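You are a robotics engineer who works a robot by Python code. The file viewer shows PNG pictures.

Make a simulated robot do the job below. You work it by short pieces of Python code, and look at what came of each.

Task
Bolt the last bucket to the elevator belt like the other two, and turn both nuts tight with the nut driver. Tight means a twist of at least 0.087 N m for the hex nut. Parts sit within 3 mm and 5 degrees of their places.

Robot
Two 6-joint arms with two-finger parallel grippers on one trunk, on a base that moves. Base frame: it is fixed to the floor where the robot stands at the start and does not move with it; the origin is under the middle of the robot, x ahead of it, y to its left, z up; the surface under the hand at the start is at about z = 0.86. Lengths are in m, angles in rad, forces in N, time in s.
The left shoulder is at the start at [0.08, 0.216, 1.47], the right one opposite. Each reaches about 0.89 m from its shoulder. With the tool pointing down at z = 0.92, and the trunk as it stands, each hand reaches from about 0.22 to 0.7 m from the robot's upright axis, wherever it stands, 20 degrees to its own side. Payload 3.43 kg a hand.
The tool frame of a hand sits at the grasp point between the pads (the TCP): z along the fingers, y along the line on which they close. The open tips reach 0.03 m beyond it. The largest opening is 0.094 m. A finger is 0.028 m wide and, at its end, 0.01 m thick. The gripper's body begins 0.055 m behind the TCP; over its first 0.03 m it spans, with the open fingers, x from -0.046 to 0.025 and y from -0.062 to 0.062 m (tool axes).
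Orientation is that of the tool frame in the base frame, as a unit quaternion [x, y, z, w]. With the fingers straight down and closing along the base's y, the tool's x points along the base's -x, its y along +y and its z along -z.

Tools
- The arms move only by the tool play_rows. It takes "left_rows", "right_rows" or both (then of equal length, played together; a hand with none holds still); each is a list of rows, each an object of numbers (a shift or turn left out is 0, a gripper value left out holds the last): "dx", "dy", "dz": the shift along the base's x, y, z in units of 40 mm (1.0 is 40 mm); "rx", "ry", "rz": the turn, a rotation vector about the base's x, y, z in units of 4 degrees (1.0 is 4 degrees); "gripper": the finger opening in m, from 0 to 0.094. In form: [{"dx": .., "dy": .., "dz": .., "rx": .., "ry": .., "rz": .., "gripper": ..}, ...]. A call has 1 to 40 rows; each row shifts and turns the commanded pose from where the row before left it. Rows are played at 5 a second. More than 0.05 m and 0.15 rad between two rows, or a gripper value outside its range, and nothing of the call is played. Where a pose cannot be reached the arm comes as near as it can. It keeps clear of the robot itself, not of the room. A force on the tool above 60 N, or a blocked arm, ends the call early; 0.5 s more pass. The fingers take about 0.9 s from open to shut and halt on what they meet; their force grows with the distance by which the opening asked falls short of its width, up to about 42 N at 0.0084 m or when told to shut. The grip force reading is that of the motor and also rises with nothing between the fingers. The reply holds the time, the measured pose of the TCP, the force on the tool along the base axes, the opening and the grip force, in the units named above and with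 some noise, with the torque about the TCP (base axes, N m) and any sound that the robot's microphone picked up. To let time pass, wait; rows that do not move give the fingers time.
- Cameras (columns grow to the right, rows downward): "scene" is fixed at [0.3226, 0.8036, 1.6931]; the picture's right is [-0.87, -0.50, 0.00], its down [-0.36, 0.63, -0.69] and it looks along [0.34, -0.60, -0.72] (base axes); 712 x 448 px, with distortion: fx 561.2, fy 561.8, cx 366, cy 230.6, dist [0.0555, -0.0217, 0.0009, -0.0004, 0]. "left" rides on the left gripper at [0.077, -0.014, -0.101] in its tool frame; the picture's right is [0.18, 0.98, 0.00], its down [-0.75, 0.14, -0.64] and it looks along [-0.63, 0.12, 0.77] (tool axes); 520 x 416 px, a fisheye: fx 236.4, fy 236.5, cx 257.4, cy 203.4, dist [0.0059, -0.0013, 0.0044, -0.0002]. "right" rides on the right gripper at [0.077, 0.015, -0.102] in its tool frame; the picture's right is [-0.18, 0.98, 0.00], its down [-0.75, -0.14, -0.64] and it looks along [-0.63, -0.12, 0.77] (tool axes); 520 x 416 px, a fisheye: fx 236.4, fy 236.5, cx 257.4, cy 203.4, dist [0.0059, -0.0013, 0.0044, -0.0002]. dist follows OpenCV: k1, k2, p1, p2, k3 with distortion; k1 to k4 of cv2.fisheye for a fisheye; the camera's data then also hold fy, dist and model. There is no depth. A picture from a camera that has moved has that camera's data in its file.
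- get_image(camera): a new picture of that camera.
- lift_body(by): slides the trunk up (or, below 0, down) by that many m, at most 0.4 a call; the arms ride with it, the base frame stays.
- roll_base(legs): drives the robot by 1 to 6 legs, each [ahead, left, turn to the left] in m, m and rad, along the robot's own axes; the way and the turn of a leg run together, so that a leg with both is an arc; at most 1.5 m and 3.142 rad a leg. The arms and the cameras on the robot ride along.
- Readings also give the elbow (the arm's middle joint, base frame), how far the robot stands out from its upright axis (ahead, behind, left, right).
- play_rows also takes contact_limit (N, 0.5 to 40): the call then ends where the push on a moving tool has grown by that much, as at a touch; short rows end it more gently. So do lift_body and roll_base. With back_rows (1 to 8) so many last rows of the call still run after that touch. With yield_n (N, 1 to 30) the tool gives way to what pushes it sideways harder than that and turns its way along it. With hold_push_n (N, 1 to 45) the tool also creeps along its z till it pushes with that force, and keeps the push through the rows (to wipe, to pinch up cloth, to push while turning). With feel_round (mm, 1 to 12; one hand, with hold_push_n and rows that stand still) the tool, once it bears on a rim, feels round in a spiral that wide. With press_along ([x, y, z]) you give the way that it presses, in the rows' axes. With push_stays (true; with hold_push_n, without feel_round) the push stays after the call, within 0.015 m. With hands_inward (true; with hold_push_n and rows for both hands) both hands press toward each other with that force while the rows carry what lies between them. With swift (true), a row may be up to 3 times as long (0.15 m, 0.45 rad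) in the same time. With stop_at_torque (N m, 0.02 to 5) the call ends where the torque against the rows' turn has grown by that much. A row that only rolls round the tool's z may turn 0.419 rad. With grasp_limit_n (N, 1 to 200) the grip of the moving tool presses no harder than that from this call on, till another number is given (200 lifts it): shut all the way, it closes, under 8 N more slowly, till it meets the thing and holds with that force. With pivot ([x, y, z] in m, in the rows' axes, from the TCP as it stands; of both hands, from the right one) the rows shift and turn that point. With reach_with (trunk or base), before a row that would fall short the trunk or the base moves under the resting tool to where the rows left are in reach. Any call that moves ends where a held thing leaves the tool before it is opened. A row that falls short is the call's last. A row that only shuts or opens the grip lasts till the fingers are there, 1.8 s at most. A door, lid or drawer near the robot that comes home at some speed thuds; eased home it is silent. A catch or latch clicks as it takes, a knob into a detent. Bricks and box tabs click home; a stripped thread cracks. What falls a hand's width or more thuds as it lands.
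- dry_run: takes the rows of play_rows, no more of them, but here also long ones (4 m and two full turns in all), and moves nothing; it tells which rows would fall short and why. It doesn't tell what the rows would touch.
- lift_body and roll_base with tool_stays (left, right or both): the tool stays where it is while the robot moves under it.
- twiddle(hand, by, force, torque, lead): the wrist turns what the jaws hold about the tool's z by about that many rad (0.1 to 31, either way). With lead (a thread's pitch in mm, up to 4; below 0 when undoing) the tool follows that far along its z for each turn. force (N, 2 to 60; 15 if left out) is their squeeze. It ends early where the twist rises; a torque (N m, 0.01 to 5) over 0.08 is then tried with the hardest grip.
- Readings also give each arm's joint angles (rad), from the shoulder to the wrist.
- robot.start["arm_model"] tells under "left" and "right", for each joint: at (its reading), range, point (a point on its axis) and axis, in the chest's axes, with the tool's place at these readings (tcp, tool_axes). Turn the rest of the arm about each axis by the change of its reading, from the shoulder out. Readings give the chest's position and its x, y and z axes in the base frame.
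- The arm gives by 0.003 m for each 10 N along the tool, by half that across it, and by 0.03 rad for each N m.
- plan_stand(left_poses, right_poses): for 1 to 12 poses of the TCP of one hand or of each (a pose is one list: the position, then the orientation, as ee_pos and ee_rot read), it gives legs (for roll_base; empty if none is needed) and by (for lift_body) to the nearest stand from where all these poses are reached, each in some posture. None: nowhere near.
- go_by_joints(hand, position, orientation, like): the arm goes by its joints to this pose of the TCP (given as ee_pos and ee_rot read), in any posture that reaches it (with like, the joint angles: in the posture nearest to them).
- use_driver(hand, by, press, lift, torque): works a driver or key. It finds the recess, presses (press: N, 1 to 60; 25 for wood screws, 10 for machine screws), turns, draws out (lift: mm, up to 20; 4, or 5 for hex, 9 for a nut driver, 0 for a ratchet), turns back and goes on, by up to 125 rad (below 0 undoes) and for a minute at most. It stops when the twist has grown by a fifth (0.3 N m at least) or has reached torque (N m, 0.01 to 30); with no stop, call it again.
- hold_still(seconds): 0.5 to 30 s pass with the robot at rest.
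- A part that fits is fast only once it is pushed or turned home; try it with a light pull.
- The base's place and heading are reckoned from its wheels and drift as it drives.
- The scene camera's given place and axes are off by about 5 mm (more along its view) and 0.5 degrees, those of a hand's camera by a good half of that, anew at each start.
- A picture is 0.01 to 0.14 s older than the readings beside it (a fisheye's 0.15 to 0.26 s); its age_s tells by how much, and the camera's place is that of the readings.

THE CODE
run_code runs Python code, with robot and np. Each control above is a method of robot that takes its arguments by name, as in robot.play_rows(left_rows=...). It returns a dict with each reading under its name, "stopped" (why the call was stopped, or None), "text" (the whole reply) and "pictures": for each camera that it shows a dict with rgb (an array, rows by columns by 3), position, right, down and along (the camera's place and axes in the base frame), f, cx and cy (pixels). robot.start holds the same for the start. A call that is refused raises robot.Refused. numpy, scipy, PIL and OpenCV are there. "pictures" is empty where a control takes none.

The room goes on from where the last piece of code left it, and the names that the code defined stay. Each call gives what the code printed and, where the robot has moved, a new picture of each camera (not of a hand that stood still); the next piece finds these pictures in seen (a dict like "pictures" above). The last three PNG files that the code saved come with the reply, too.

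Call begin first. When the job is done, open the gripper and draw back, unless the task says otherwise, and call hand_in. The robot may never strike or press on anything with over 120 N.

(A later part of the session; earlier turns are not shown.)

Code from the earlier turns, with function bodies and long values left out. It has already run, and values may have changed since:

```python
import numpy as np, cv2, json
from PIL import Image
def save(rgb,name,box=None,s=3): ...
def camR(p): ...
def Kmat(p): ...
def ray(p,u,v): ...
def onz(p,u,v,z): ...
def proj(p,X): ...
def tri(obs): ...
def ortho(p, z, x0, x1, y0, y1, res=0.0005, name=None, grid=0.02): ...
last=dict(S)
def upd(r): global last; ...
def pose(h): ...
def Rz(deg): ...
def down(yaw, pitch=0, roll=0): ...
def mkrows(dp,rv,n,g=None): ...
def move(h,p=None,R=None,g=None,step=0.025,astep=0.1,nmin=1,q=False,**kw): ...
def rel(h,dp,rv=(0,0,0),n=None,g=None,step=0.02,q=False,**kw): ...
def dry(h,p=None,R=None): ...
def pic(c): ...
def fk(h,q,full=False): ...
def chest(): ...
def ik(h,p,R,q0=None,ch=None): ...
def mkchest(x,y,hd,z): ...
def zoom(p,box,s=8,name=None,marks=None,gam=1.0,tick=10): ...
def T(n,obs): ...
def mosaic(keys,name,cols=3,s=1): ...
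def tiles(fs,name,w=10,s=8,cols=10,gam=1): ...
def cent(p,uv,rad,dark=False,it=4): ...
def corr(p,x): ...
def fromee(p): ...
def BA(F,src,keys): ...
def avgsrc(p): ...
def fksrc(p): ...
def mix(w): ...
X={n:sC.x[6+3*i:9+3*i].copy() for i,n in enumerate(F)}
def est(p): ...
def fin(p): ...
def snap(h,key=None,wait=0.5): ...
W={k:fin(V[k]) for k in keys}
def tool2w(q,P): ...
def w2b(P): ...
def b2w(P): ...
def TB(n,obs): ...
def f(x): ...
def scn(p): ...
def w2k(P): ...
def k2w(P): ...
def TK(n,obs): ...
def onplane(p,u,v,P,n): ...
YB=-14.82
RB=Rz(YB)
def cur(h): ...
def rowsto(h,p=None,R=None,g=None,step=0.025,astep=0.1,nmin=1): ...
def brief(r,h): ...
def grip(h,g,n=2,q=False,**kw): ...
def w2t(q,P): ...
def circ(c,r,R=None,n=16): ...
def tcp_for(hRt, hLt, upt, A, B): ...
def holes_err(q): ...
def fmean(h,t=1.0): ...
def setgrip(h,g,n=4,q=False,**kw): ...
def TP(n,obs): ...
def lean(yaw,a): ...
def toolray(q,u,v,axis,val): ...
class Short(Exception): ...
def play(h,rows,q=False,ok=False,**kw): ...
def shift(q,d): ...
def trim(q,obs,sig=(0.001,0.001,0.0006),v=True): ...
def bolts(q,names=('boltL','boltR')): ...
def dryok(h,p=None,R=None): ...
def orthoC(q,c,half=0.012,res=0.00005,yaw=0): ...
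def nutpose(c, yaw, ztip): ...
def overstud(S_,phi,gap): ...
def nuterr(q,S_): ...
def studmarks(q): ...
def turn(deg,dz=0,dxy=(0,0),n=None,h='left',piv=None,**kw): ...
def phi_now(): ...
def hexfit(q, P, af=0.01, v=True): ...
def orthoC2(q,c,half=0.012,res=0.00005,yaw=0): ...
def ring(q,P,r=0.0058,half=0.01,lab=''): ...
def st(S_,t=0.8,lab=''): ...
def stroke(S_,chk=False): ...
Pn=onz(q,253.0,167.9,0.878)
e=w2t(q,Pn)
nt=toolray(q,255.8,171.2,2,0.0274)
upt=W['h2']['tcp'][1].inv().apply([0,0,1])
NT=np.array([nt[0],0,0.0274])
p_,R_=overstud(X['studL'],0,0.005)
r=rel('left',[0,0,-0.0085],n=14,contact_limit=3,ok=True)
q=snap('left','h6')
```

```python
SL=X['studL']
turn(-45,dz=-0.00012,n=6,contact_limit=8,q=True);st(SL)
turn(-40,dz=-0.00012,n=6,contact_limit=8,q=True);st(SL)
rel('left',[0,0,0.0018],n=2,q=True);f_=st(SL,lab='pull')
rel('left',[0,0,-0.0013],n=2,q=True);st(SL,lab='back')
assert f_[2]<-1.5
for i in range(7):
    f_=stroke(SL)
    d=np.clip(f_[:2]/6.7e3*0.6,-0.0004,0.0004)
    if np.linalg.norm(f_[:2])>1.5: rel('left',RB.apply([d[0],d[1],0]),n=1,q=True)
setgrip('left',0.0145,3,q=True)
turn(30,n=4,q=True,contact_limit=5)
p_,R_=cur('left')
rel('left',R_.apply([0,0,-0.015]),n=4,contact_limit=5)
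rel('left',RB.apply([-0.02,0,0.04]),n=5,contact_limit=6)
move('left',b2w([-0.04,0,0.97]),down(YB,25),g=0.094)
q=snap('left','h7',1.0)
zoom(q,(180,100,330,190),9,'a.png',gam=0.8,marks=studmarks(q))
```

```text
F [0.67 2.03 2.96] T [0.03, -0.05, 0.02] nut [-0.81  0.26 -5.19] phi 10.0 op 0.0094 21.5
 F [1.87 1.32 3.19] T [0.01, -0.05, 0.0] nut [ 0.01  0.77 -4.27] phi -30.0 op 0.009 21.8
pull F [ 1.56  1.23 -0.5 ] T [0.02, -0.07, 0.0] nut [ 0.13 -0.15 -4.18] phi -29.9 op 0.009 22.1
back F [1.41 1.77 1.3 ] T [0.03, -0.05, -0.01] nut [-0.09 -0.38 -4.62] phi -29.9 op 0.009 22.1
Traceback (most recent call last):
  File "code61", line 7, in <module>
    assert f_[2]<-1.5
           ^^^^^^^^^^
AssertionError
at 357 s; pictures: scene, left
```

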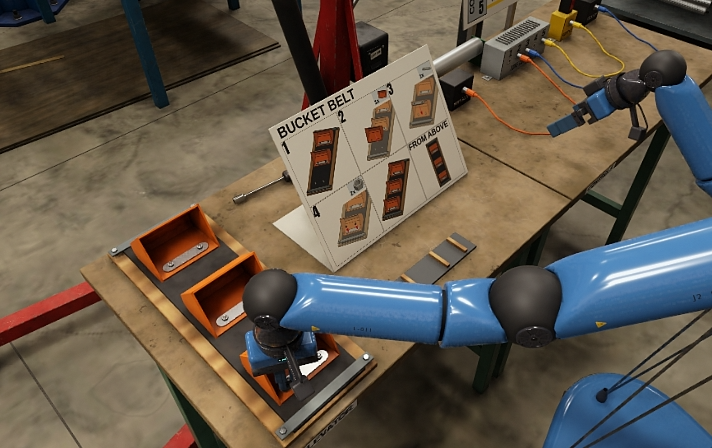

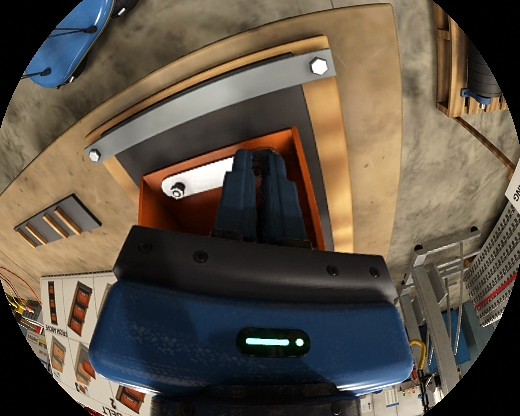

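```python
rel('left',RB.apply([0.0002,0.0002,0]),n=1,q=True)
for i in range(7):
    f_=stroke(SL)
    d=np.clip(f_[:2]/6.7e3*0.6,-0.0004,0.0004)
    if np.linalg.norm(f_[:2])>1.5: rel('left',RB.apply([d[0],d[1],0]),n=1,q=True)
tot=0
for i in range(3):
    rel('left',[0,0,0.0008],n=1,q=True);tot+=0.0008;f_=st(SL,lab='pull')
    if f_[2]<-2.5: break
rel('left',[0,0,-tot],n=2,q=True);st(SL,lab='back')
```

```text
turned F [2.28 1.75 1.34] T [0.0, -0.05, 0.0] nut [-1.04  0.59 -5.21] phi -30.1 op 0.0092 19.9
turned F [-1.69  1.45  1.23] T [0.01, 0.02, 0.0] nut [-0.92 -0.32 -5.83] phi -30.0 op 0.0093 20.6
turned F [2.32 1.29 0.83] T [-0.01, -0.04, 0.0] nut [-0.64 -0.99 -5.92] phi -30.0 op 0.0091 19.2
turned F [-0.28 -0.11  0.96] T [0.02, 0.0, -0.01] nut [-0.83  0.15 -5.91] phi -29.9 op 0.0092 20.2
turned F [ 1.33 -2.31  0.27] T [-0.03, -0.01, 0.01] nut [-0.02  0.04 -5.89] phi -30.0 op 0.0094 17.4
turned F [-0.15 -0.7   1.3 ] T [-0.02, 0.01, -0.01] nut [-0.95 -0.42 -6.56] phi -29.8 op 0.0095 16.8
turned F [-0.52 -0.49  0.22] T [-0.04, -0.01, 0.03] nut [-1.03  0.34 -7.33] phi -29.8 op 0.0091 20.0
pull F [-0.77 -0.67  0.06] T [-0.04, 0.07, -0.02] nut [-1.03  0.34 -7.33] phi -29.7 op 0.0091 20.5
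pull F [-1.1  -0.65 -2.12] T [-0.02, 0.0, -0.04] nut [-0.92  0.44 -7.16] phi -29.7 op 0.0091 20.2
pull F [-1.38 -1.35 -4.51] T [-0.02, 0.06, -0.03] nut [-0.7   0.35 -7.2 ] phi -29.7 op 0.0091 20.1
back F [-1.56 -1.22 -0.05] T [0.0, 0.07, -0.03] nut [-0.65  0.3  -7.04] phi -29.7 op 0.0091 20.2
at 413 s; pictures: scene
```

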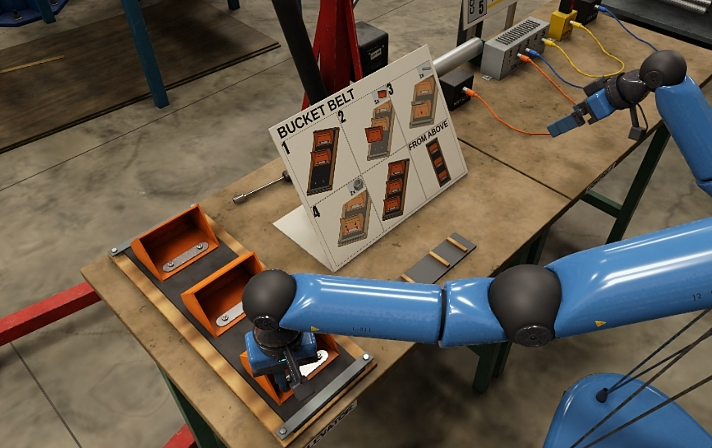

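```python
setgrip('left',0.0145,3,q=True)
turn(30,n=4,q=True,contact_limit=5)
p_,R_=cur('left')
rel('left',R_.apply([0,0,-0.015]),n=4,contact_limit=5)
rel('left',RB.apply([-0.02,0,0.04]),n=5,contact_limit=6)
move('left',b2w([-0.04,0,0.97]),down(YB,25),g=0.094)
q=snap('left','h7',1.0)
zoom(q,(180,100,330,190),9,'a.png',gam=0.8,marks=studmarks(q))
r=upd(robot.lift_body(by=0.17));brief(r,'left');brief(r,'right');print(last['chest position'],last['trunk travel left (down, up)'])
s4=scn(pic('scene'));W['sc4']=s4
zoom(s4,(220,150,320,230),12,'b.png')
for p_,R_ in [([0.80,0.36,1.16],down(-45,45)),([0.86,0.28,1.22],down(-35,50)),([0.88,0.2,1.26],down(-15,45))]:
    print(dryok('left',p_,R_))
```

```text
left t416.1 pos [0.6561 0.4787 0.9354] z [ 0.071 -0.016 -0.997] y [0.258 0.966 0.003] F [0.2, 1.0, -0.5] T [-0.01, 0.05, 0.04] op 0.0145 gf 0.0 stop: None
left t418.3 pos [0.636  0.4826 0.9761] z [ 0.073 -0.017 -0.997] y [0.258 0.966 0.003] F [0.0, 0.4, -0.5] T [-0.04, 0.03, 0.01] op 0.0145 gf 0.1 stop: None
left t419.7 pos [0.6134 0.4569 0.9702] z [ 0.402 -0.108 -0.909] y [ 0.249  0.969 -0.005] F [-0.1, 0.7, -0.2] T [-0.02, 0.03, 0.03] op 0.0941 gf 0.1 stop: None
left t423.3 pos [0.6135 0.4574 1.14  ] z [ 0.401 -0.107 -0.91 ] y [ 0.249  0.968 -0.004] F [-0.5, 0.3, 0.0] T [0.01, 0.01, -0.01] op 0.0941 gf 0.0 stop: None
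right t423.3 pos [ 0.4506 -0.3008  1.1696] z [ 0.618 -0.164 -0.769] y [ 0.256  0.967 -0.   ] F [0.4, -0.8, 0.6] T [0.01, -0.02, -0.01] op 0.0938 gf 0.0 stop: None
[0.0003, 0.0002, 1.5008] [-0.833, 0.007]
left hand would fall short: row 5 (row 5: the arm is stretched; short by 0.01 m and 0.035 rad; the last pose is in reach with the trunk moved by -0.05 m; with reach_with the robot looks for a place from which the rows are in reach)
False
True
True
at 423 s; pictures: scene, right, left, a.png, b.png
```

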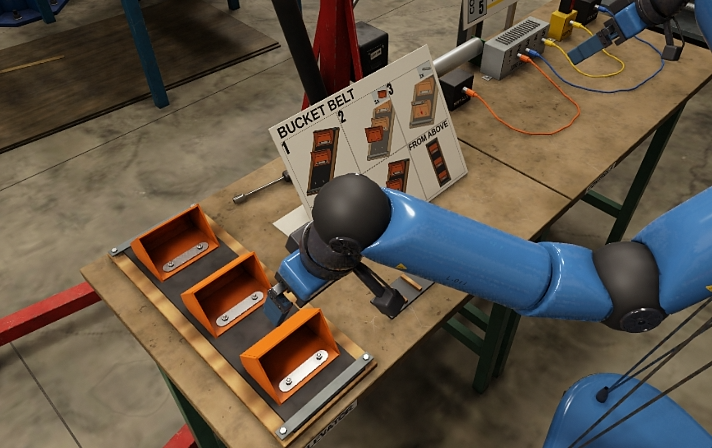

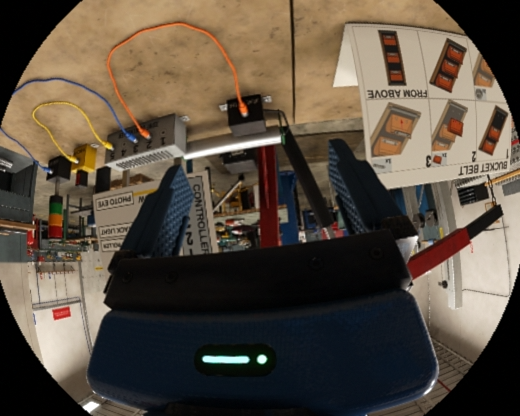

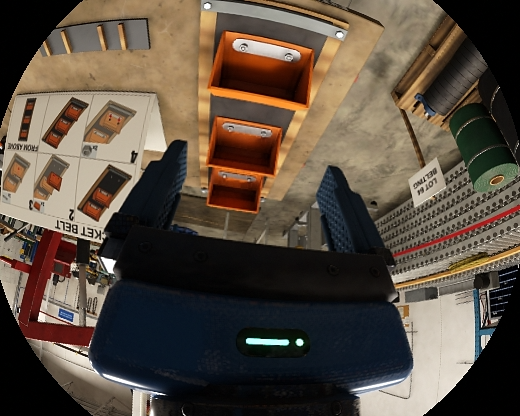

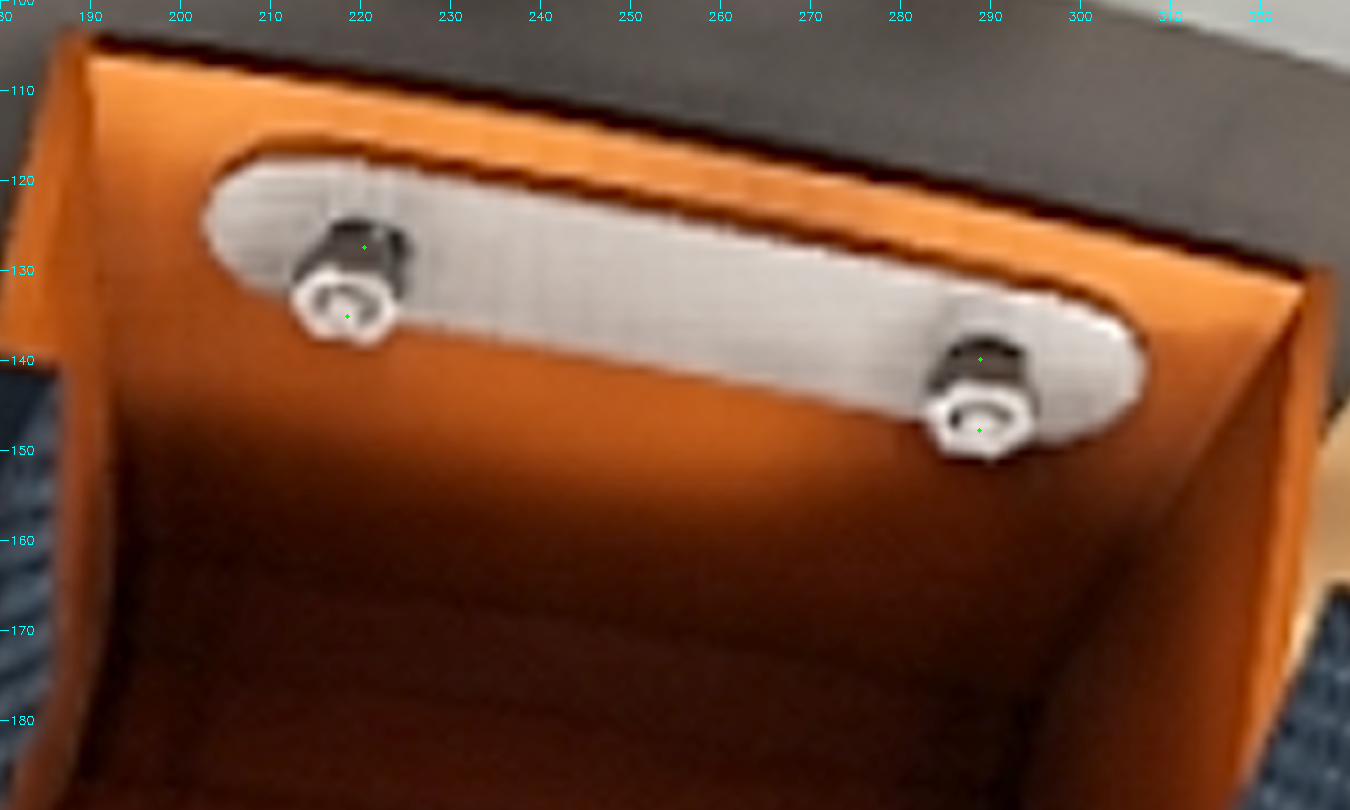

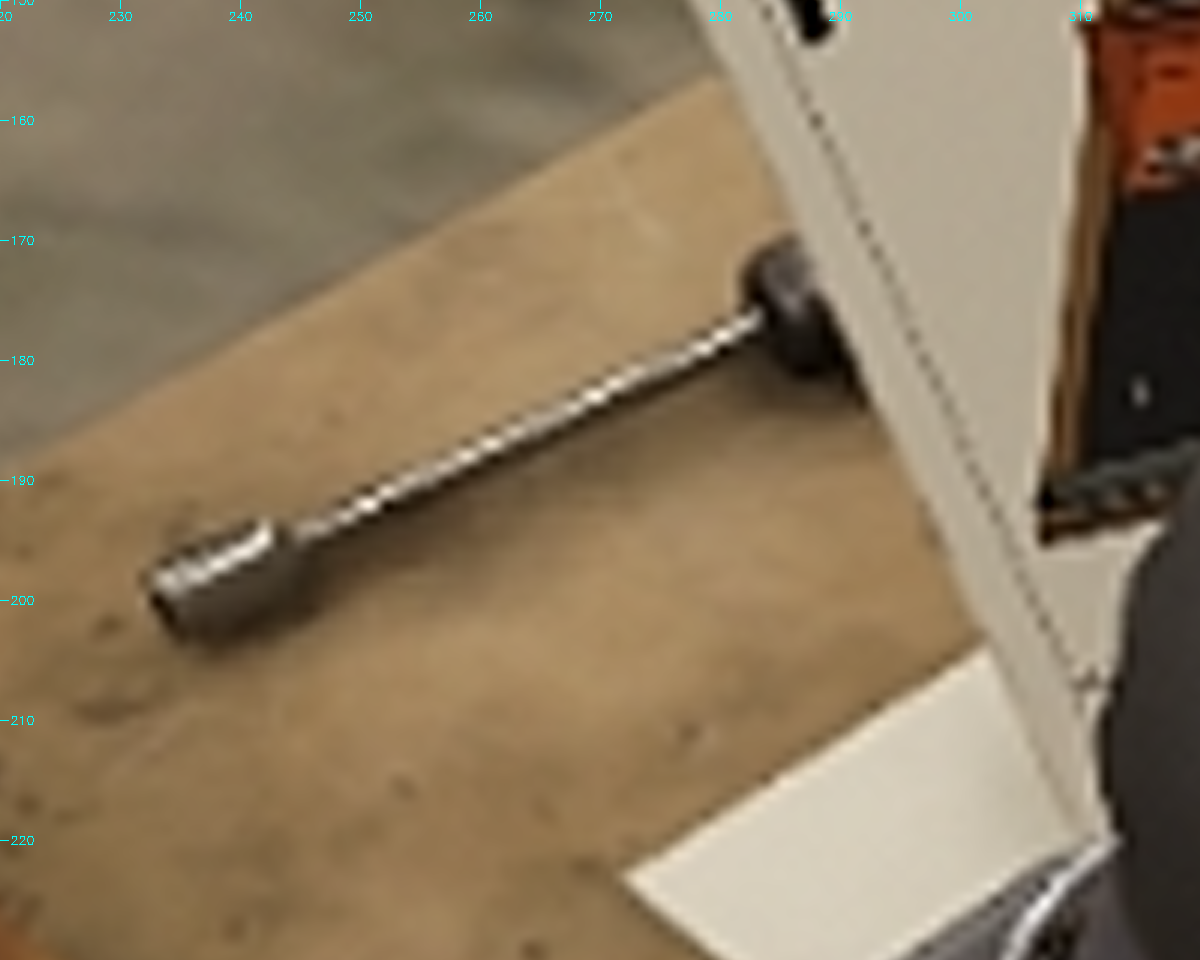

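```python
move('left',[0.76,0.38,1.22],down(-35,50))
q=snap('left','k0',1.0)
p_,R_=[0.86,0.27,1.28],down(-35,45)
if dryok('left',p_,R_): move('left',p_,R_)
q=snap('left','k1',1.0)
save(W['k0']['rgb'],'a.png',None,2);save(W['k1']['rgb'],'b.png',None,2)
```

```text
left t425.4 pos [0.7604 0.3787 1.2197] z [ 0.627 -0.439 -0.644] y [0.575 0.818 0.002] F [0.8, -0.4, 0.5] T [0.0, 0.06, 0.0] op 0.0941 gf 0.0 stop: None
left t428.4 pos [0.8589 0.2696 1.2797] z [ 0.58  -0.41  -0.704] y [ 0.575  0.818 -0.002] F [-0.5, 0.6, -1.0] T [0.02, -0.02, 0.02] op 0.0941 gf 0.1 stop: None
at 429 s; pictures: scene, left, a.png, b.png
```

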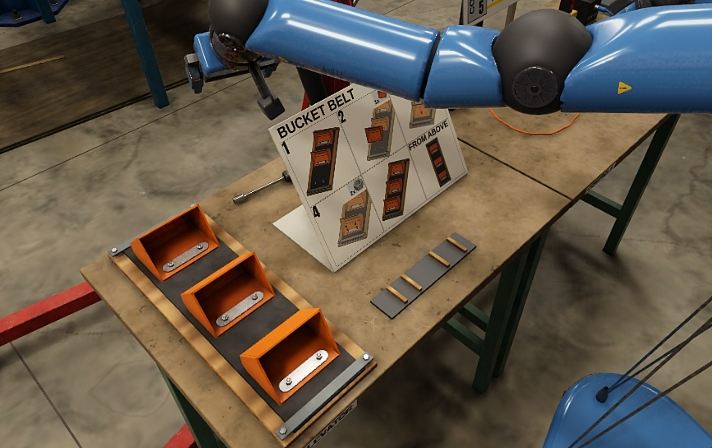

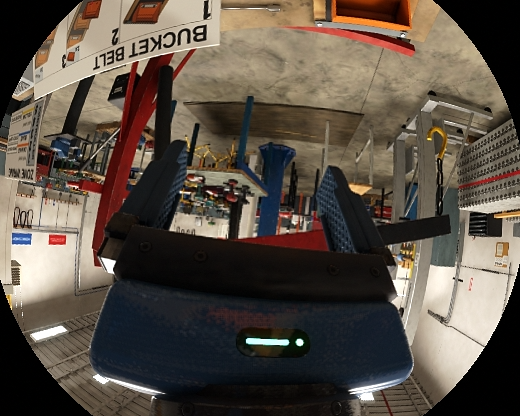

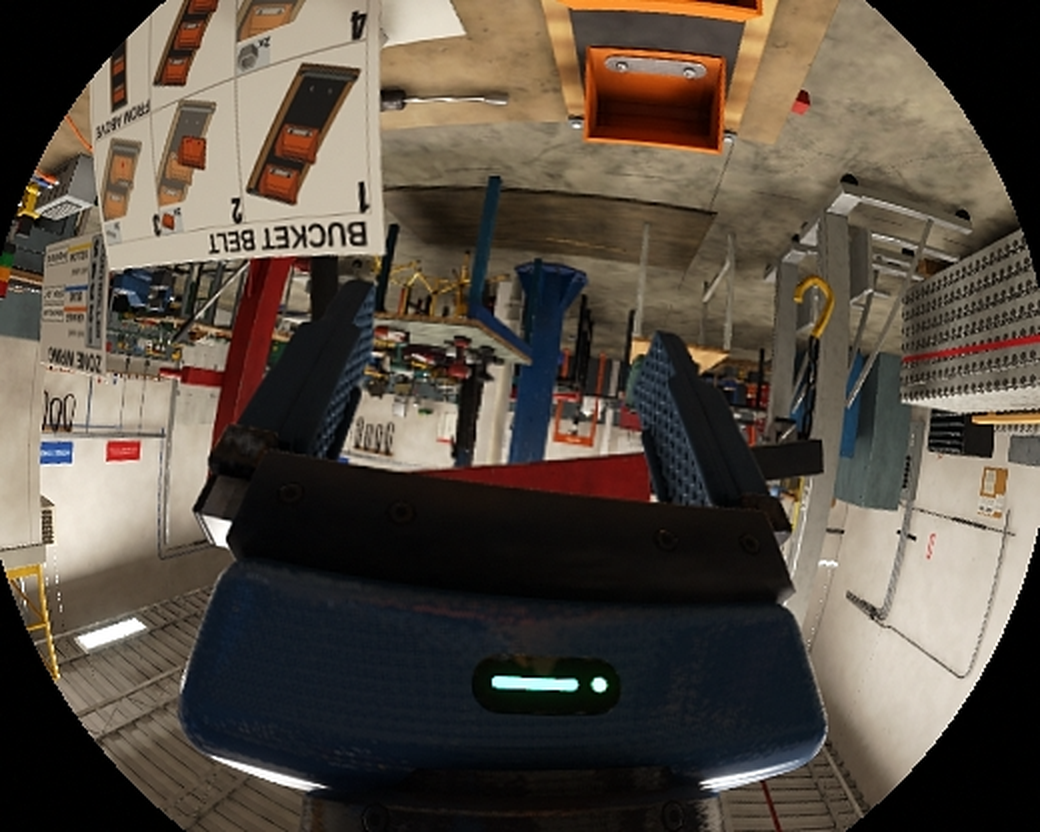

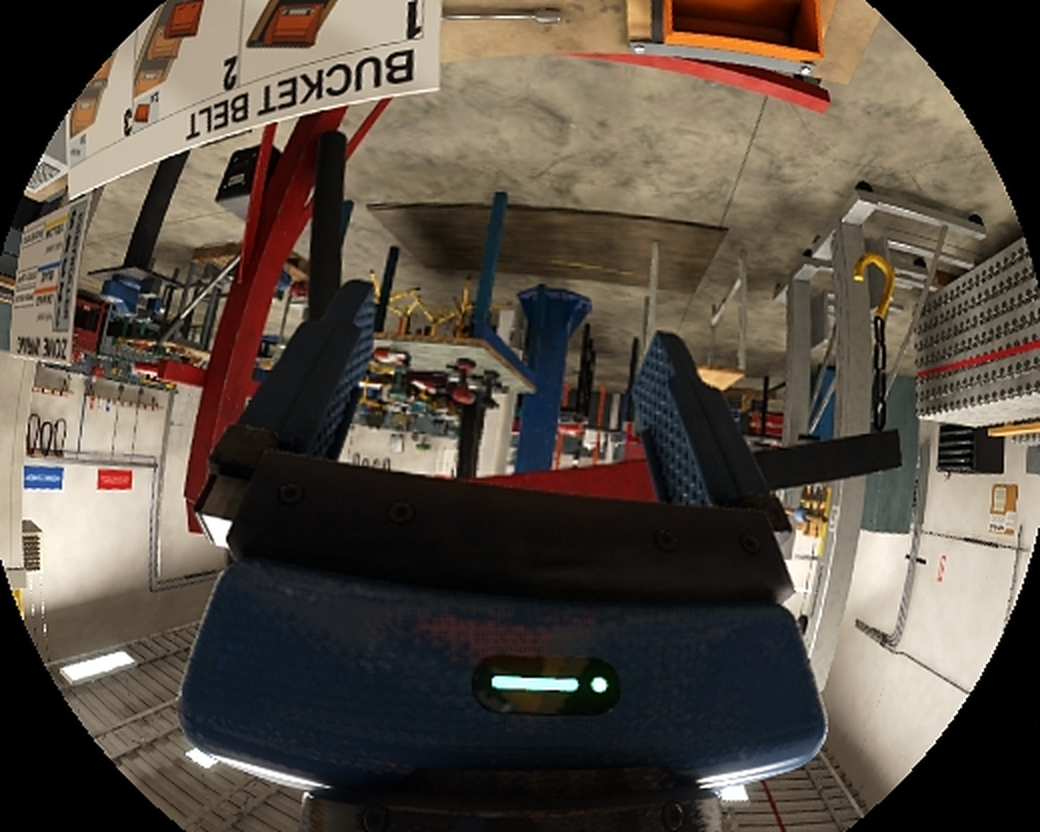

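```python
move('left',[0.66,0.45,1.2],down(0,40))
for k,p_,R_ in [('k2',[0.52,0.66,1.15],down(40,15)),('k3',[0.35,0.72,1.10],down(90,8)),('k4',[0.38,0.62,1.02],down(-60,0))]:
    if dryok('left',p_,R_): move('left',p_,R_,astep=0.14);snap('left',k,1.0)
for k,p_,R_ in [('k5',[0.36,-0.10,1.02],down(15,5)),('k6',[0.33,0.10,0.98],down(90,0))]:
    if dryok('right',p_,R_): move('right',p_,R_,astep=0.14);snap('right',k,1.0)
ks=[k for k in ['k2','k3','k4','k5','k6'] if k in W];print(ks)
mosaic(ks,'a.png',3)
```

```text
left t432.4 pos [0.6602 0.4501 1.201 ] z [ 0.642 -0.    -0.767] y [0. 1. 0.] F [0.1, -0.6, 0.2] T [-0.02, -0.04, 0.02] op 0.0941 gf 0.1 stop: None
left t435.1 pos [0.5212 0.6598 1.1505] z [ 0.196  0.169 -0.966] y [-0.647  0.763  0.003] F [0.3, -0.8, -0.1] T [0.0, 0.0, 0.02] op 0.0941 gf 0.0 stop: None
left t438.1 pos [0.3504 0.7215 1.0992] z [ 0.004  0.138 -0.99 ] y [-1.     0.006 -0.003] F [-0.7, 0.1, -0.1] T [-0.02, 0.01, -0.01] op 0.0941 gf 0.2 stop: None
left t443.2 pos [0.3789 0.6192 1.0199] z [ 0.001 -0.002 -1.   ] y [ 0.863  0.505 -0.   ] F [0.2, 0.1, 0.8] T [-0.01, 0.02, 0.05] op 0.0941 gf 0.1 stop: None
right t446.9 pos [ 0.3603 -0.1009  1.0205] z [ 0.081  0.023 -0.996] y [-0.257  0.966  0.002] F [-0.8, 1.1, 0.3] T [0.02, 0.03, -0.03] op 0.0938 gf 0.0 stop: None
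right t450.5 pos [0.3295 0.1017 0.9793] z [ 0.004 -0.004 -1.   ] y [-1.    -0.002 -0.004] F [-0.6, -0.1, -0.1] T [-0.01, 0.03, -0.02] op 0.0938 gf 0.0 stop: None
['k2', 'k3', 'k4', 'k5', 'k6']
at 452 s; pictures: scene, right, left, a.png
```

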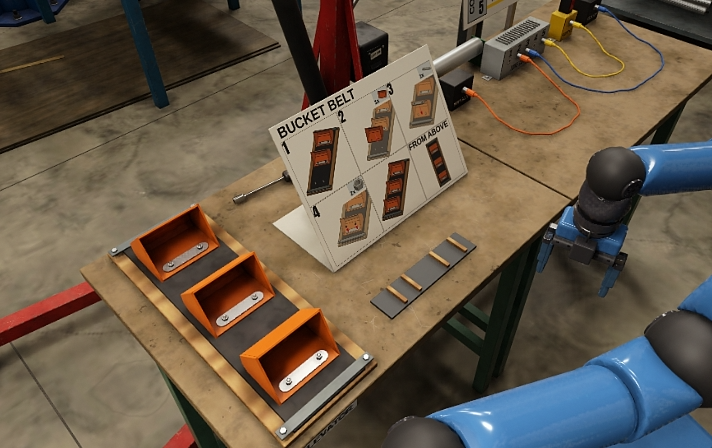

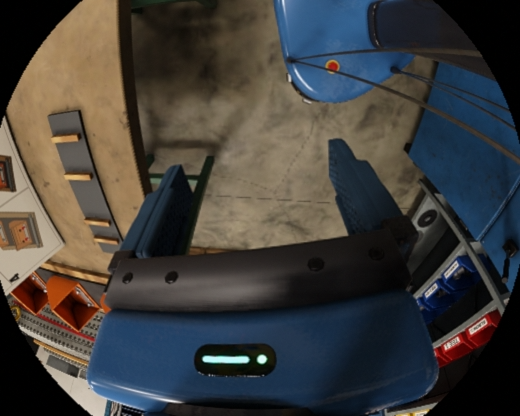

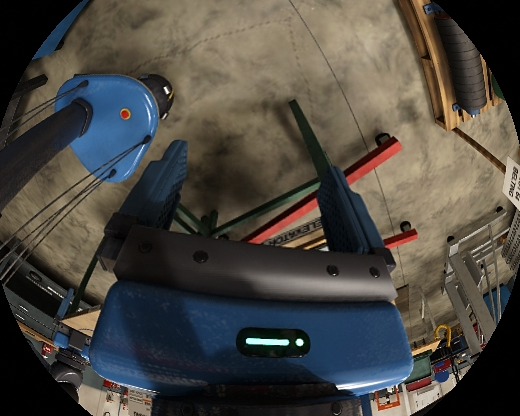

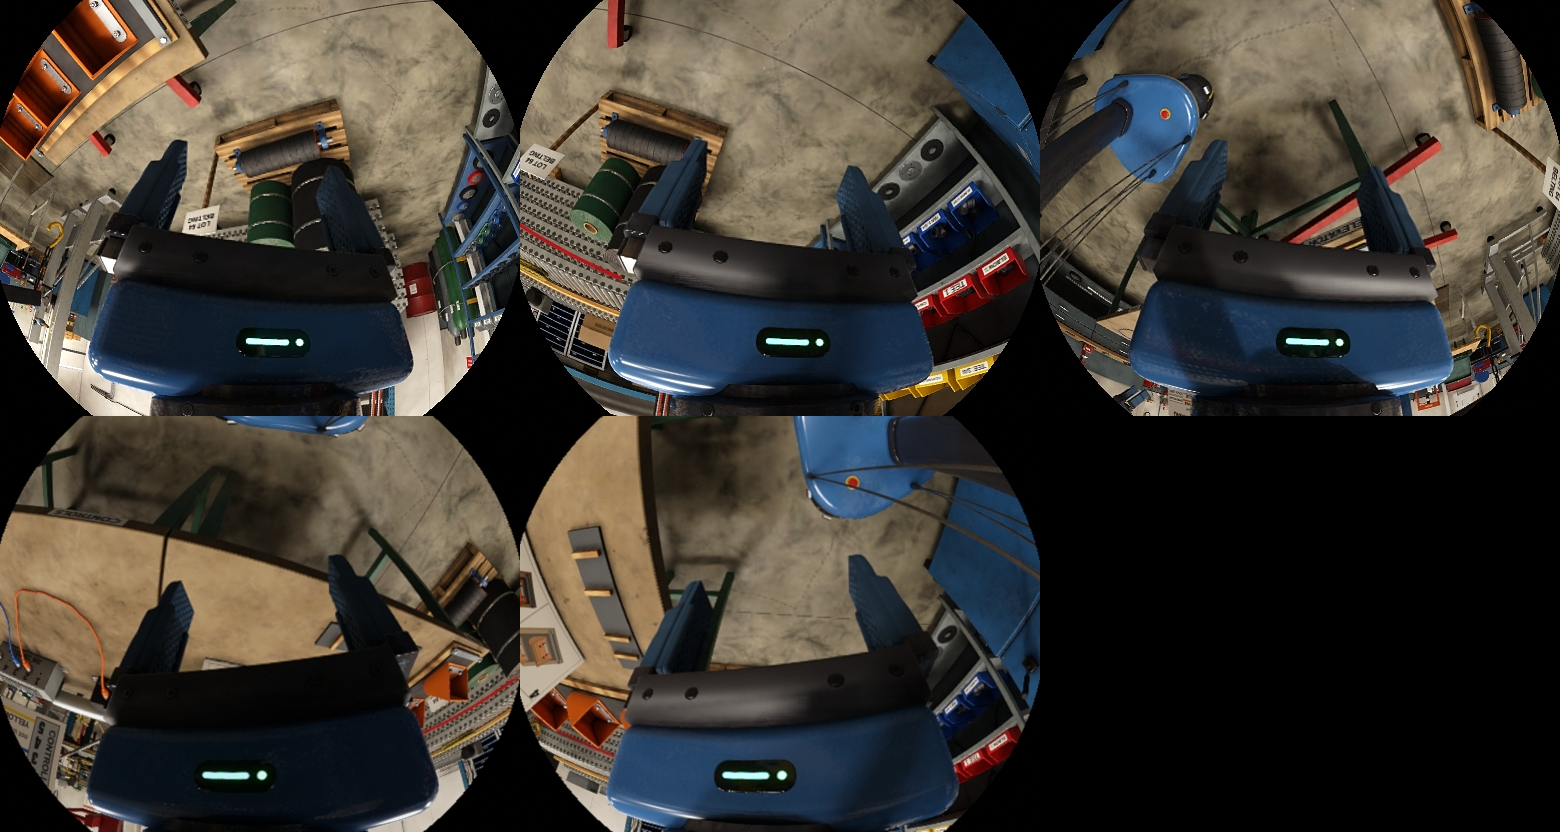

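```python
def orthoB(q,z,u0,u1,v0,v1,res=0.003,grid=0.2):
    us=np.arange(u1,u0,-res);vs=np.arange(v1,v0,-res);Vv,U=np.meshgrid(vs,us)
    P=b2w(np.stack([U.ravel(),Vv.ravel(),np.full(U.size,z)],1));uv=proj(q,P).astype(np.float32)
    im=np.ascontiguousarray(cv2.remap(q['rgb'],uv[:,0].reshape(U.shape),uv[:,1].reshape(U.shape),cv2.INTER_CUBIC))
    im=(255*(im/255.)**0.75).astype(np.uint8)
    for u in np.arange(np.ceil(u0/grid)*grid,u1,grid):
        r=int(round((u1-u)/res));cv2.putText(im,'%.2f'%u,(2,r+4),0,0.4,(0,255,255),1)
        for v in np.arange(np.ceil(v0/grid)*grid,v1,grid): cv2.circle(im,(int(round((v1-v)/res)),r),1,(0,255,255),-1)
    for v in np.arange(np.ceil(v0/grid)*grid,v1,grid): cv2.putText(im,'%.2f'%v,(int(round((v1-v)/res))-16,12),0,0.4,(0,255,255),1)
    return im
mosaic([orthoB(W[k],0,-1.2,1.0,-1.1,1.2) for k in ['k4','k3','k2','c7']],'a.png',2)
zoom(W['k4'],(40,50,240,250),5,'b.png',gam=0.7)
zoom(W['k6'],(250,0,470,130),5,'c.png',gam=0.7)
print(w2b([0,0,0]))
```

```text
[-0.5158 -0.5984  0.    ]
at 452 s; pictures: a.png, b.png, c.png
```

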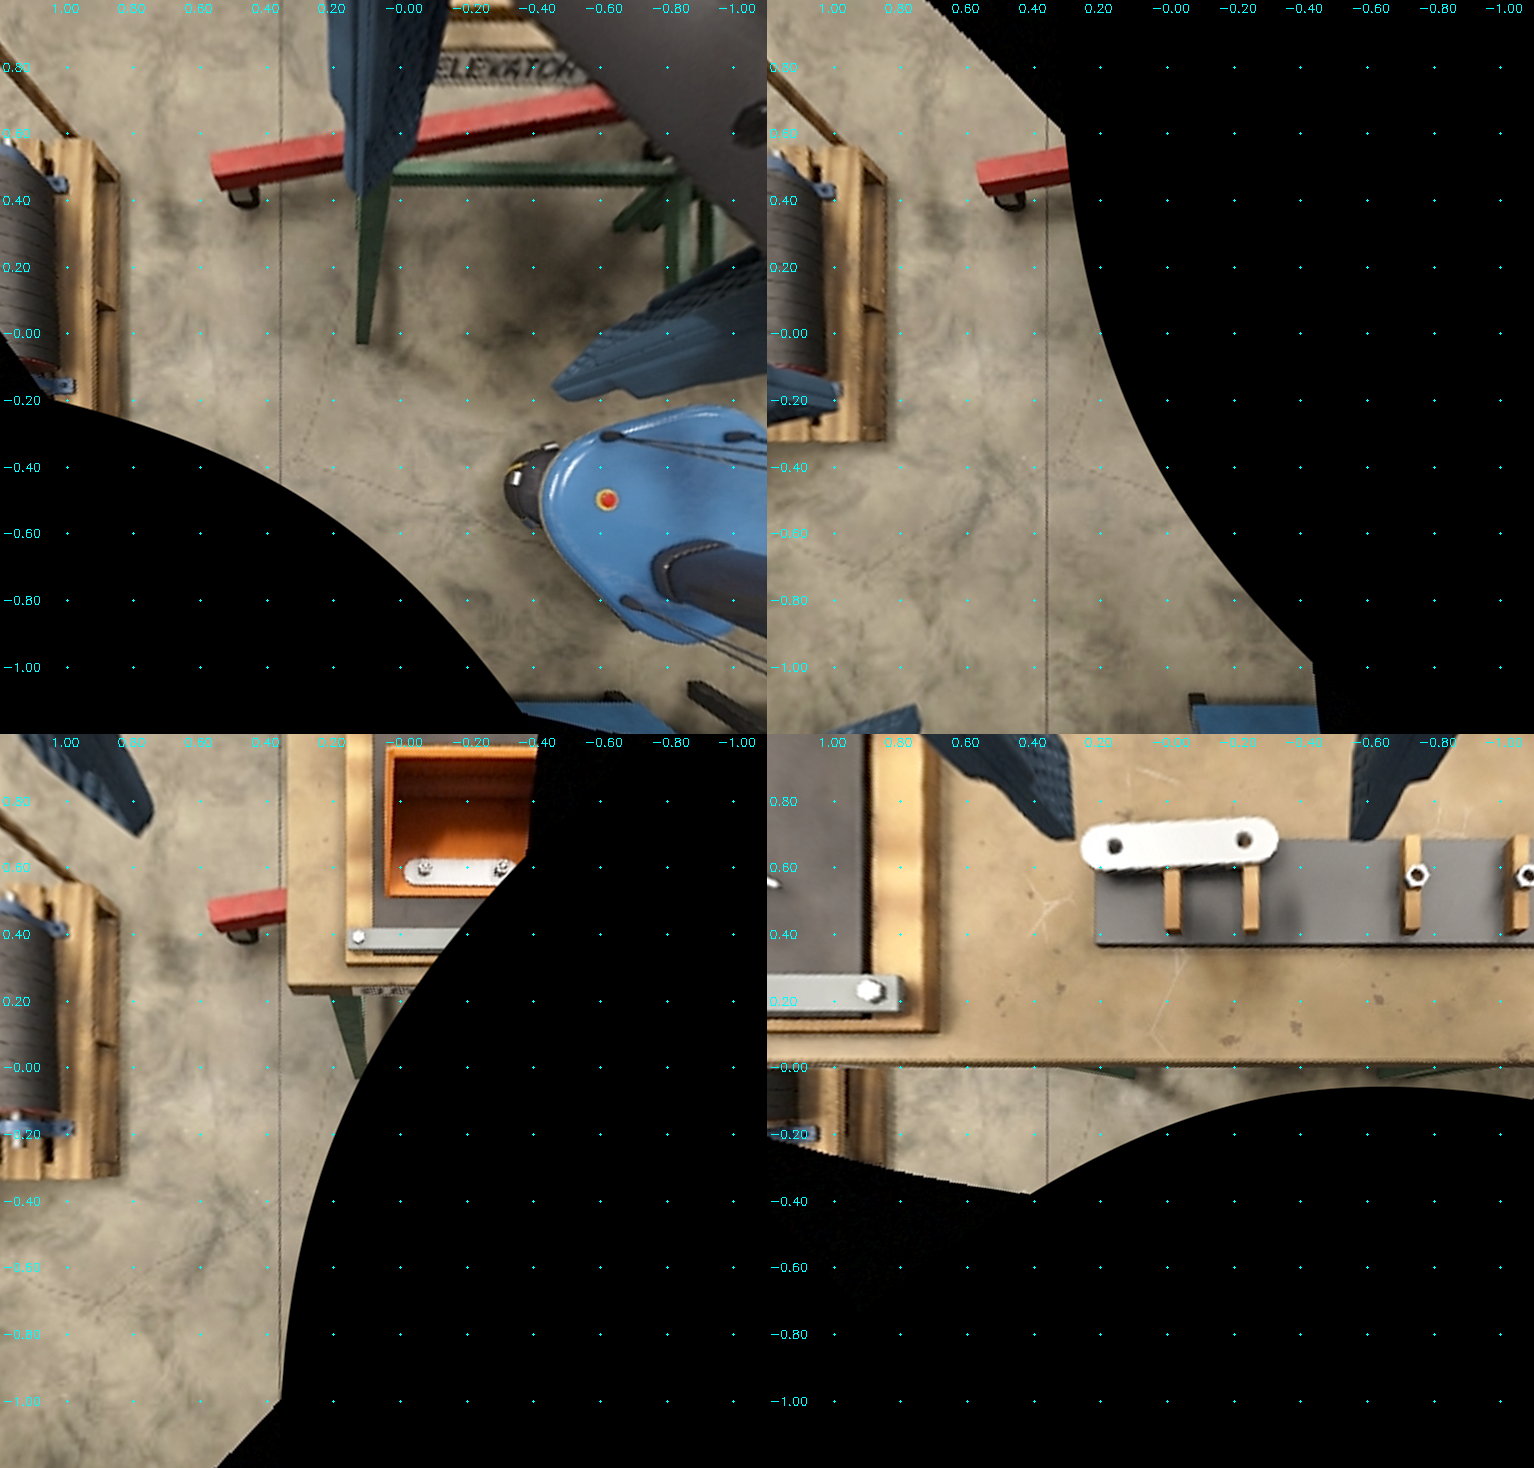

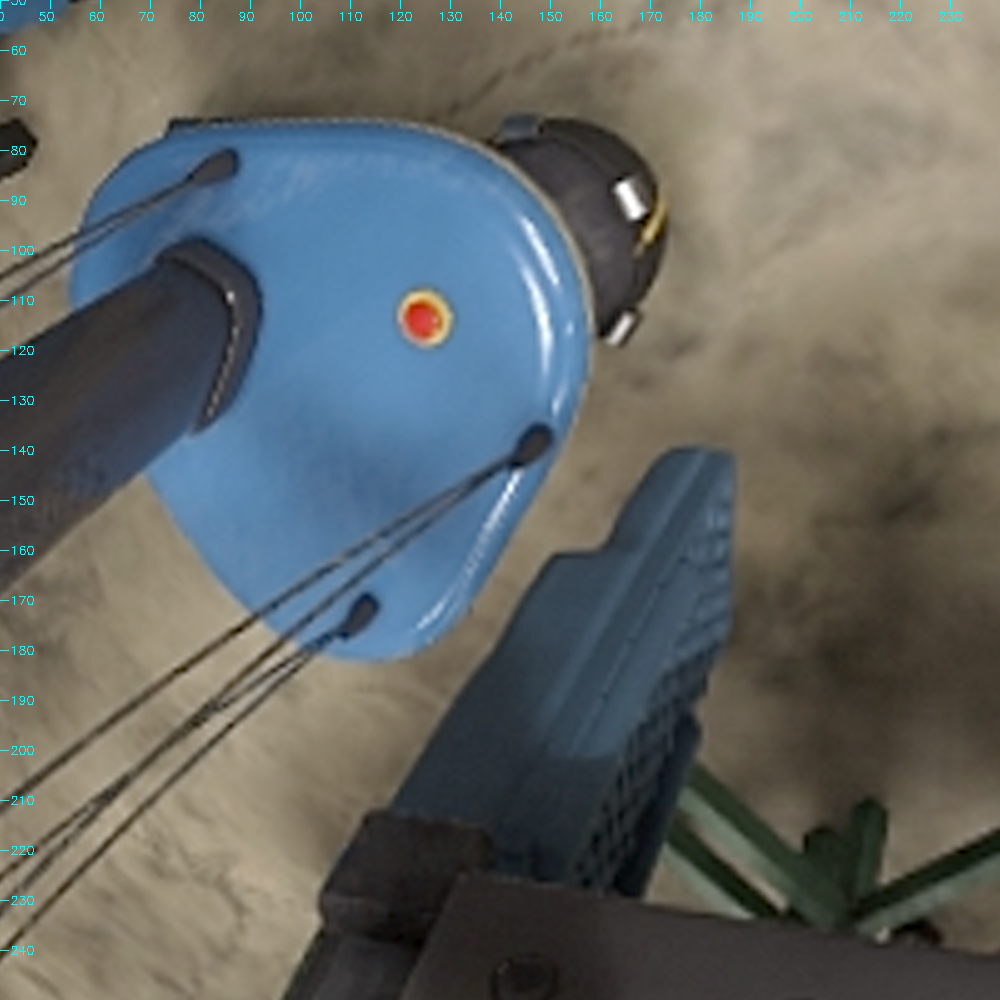

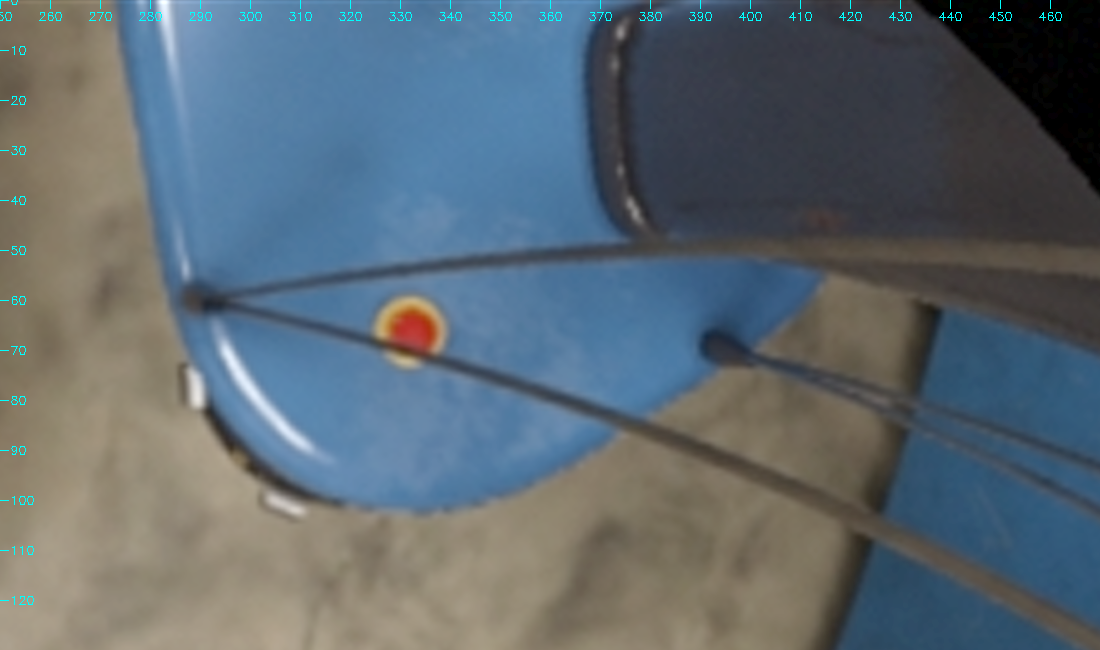

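```python
k4,k6=W['k4'],W['k6'];s4=W['sc4'];s5=scn(seen['scene'])
T('wire foot FL',[(k4,146.5,139),(k6,290,60),(s5,602,395)])
T('estop',[(k4,124.8,113.8),(k6,332,66)])
# planes through camera and wire image lines
def plane(q,a,b): n=np.cross(ray(q,*a),ray(q,*b));return n/np.linalg.norm(n),q['position']
def wire(pl1,pl2,zs):
    out=[]
    for z in zs:
        A=np.array([pl1[0],pl2[0],[0,0,1]]);b=np.array([pl1[0]@pl1[1],pl2[0]@pl2[1],z]);out.append(np.linalg.solve(A,b))
    return np.array(out)
p4=[plane(k4,(144,141),(40,208)),plane(k4,(144,141),(40,227))];p6=[plane(k6,(293,60),(380,49)),plane(k6,(293,60),(470,127.5))]
for a in p4:
    for b in p6: print(wire(a,b,[0.3,0.85,1.2]).round(3).tolist())
for uv in [(80,270),(215,195.5),(280,156.5),(300,440),(390,367),(560,218)]: print('bench edge',w2b(onz(s5,*uv,0.86)))
k0,k1=W['k0'],W['k1']
TB('board top left',[(s5,269.5,129),(k0,191,126),(k1,219.5,44.5)])
TB('board top right',[(s5,428,44.5),(k0,54,134),(k1,34.5,99)])
TB('socket end',[(s5,233.6,200.3),(k0,253.3,50.5),(k1,280.3,8.5)])
TB('handle front',[(s5,283.5,176.3),(k0,202,50)])
for uv in [(335,272),(467,173),(272,223.3)]: print('board foot',w2b(onz(s5,*uv,0.86)))
TB('hook',[(k0,400,150),(k1,430,136)])
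TB('boom end',[(k0,411,228),(k1,449,225)])
```

```text
wire foot FL [0.2209 0.0915 0.4547] [array([-20.3,  23.7]), array([ 9.3, -0.6]), array([-36.8,  38.1])]
estop [0.0858 0.1444 0.2707] [array([-0.1, -0.1]), array([-0.2,  0. ])]
[[0.224, 0.108, 0.3], [0.049, 0.03, 0.85], [-0.062, -0.02, 1.2]]
[[0.223, 0.106, 0.3], [0.094, 0.117, 0.85], [0.012, 0.123, 1.2]]
[[0.224, 0.108, 0.3], [0.102, 0.034, 0.85], [0.025, -0.013, 1.2]]
[[0.223, 0.106, 0.3], [0.131, 0.104, 0.85], [0.072, 0.102, 1.2]]
bench edge [0.4852 0.152  0.86  ]
bench edge [ 0.4806 -0.1529  0.86  ]
bench edge [ 0.4863 -0.3413  0.86  ]
bench edge [-0.074   0.0742  0.86  ]
bench edge [-0.0866 -0.1126  0.86  ]
bench edge [-0.0986 -0.6252  0.86  ]
board top left belt [ 0.2794 -0.1861  1.1239] [array([-0.9, -0.9]), array([ 0.1, -0.2]), array([-0.9, -1.5])]
board top right belt [ 0.2812 -0.6096  1.1217] [array([-0.7, -1. ]), array([-0.2, -0.4]), array([-0.3, -0.5])]
socket end belt [ 0.426  -0.1655  0.8757] [array([-0.4, -1. ]), array([-0. , -0.7]), array([ 0.2, -0.3])]
handle front belt [ 0.4007 -0.284   0.8839] [array([-0.3,  0.1]), array([-0.3, -0.1])]
board foot [ 0.1308 -0.1889  0.86  ]
board foot [ 0.1316 -0.6057  0.86  ]
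board foot [ 0.323  -0.1867  0.86  ]
hook belt [0.7668 0.282  0.9673] [array([-0.8, -1. ]), array([0.9, 1.1])]
boom end belt [0.7924 0.3651 1.2297] [array([0.1, 0.3]), array([-0.1, -0.3])]
at 452 s; pictures: none, as the robot has not moved
```

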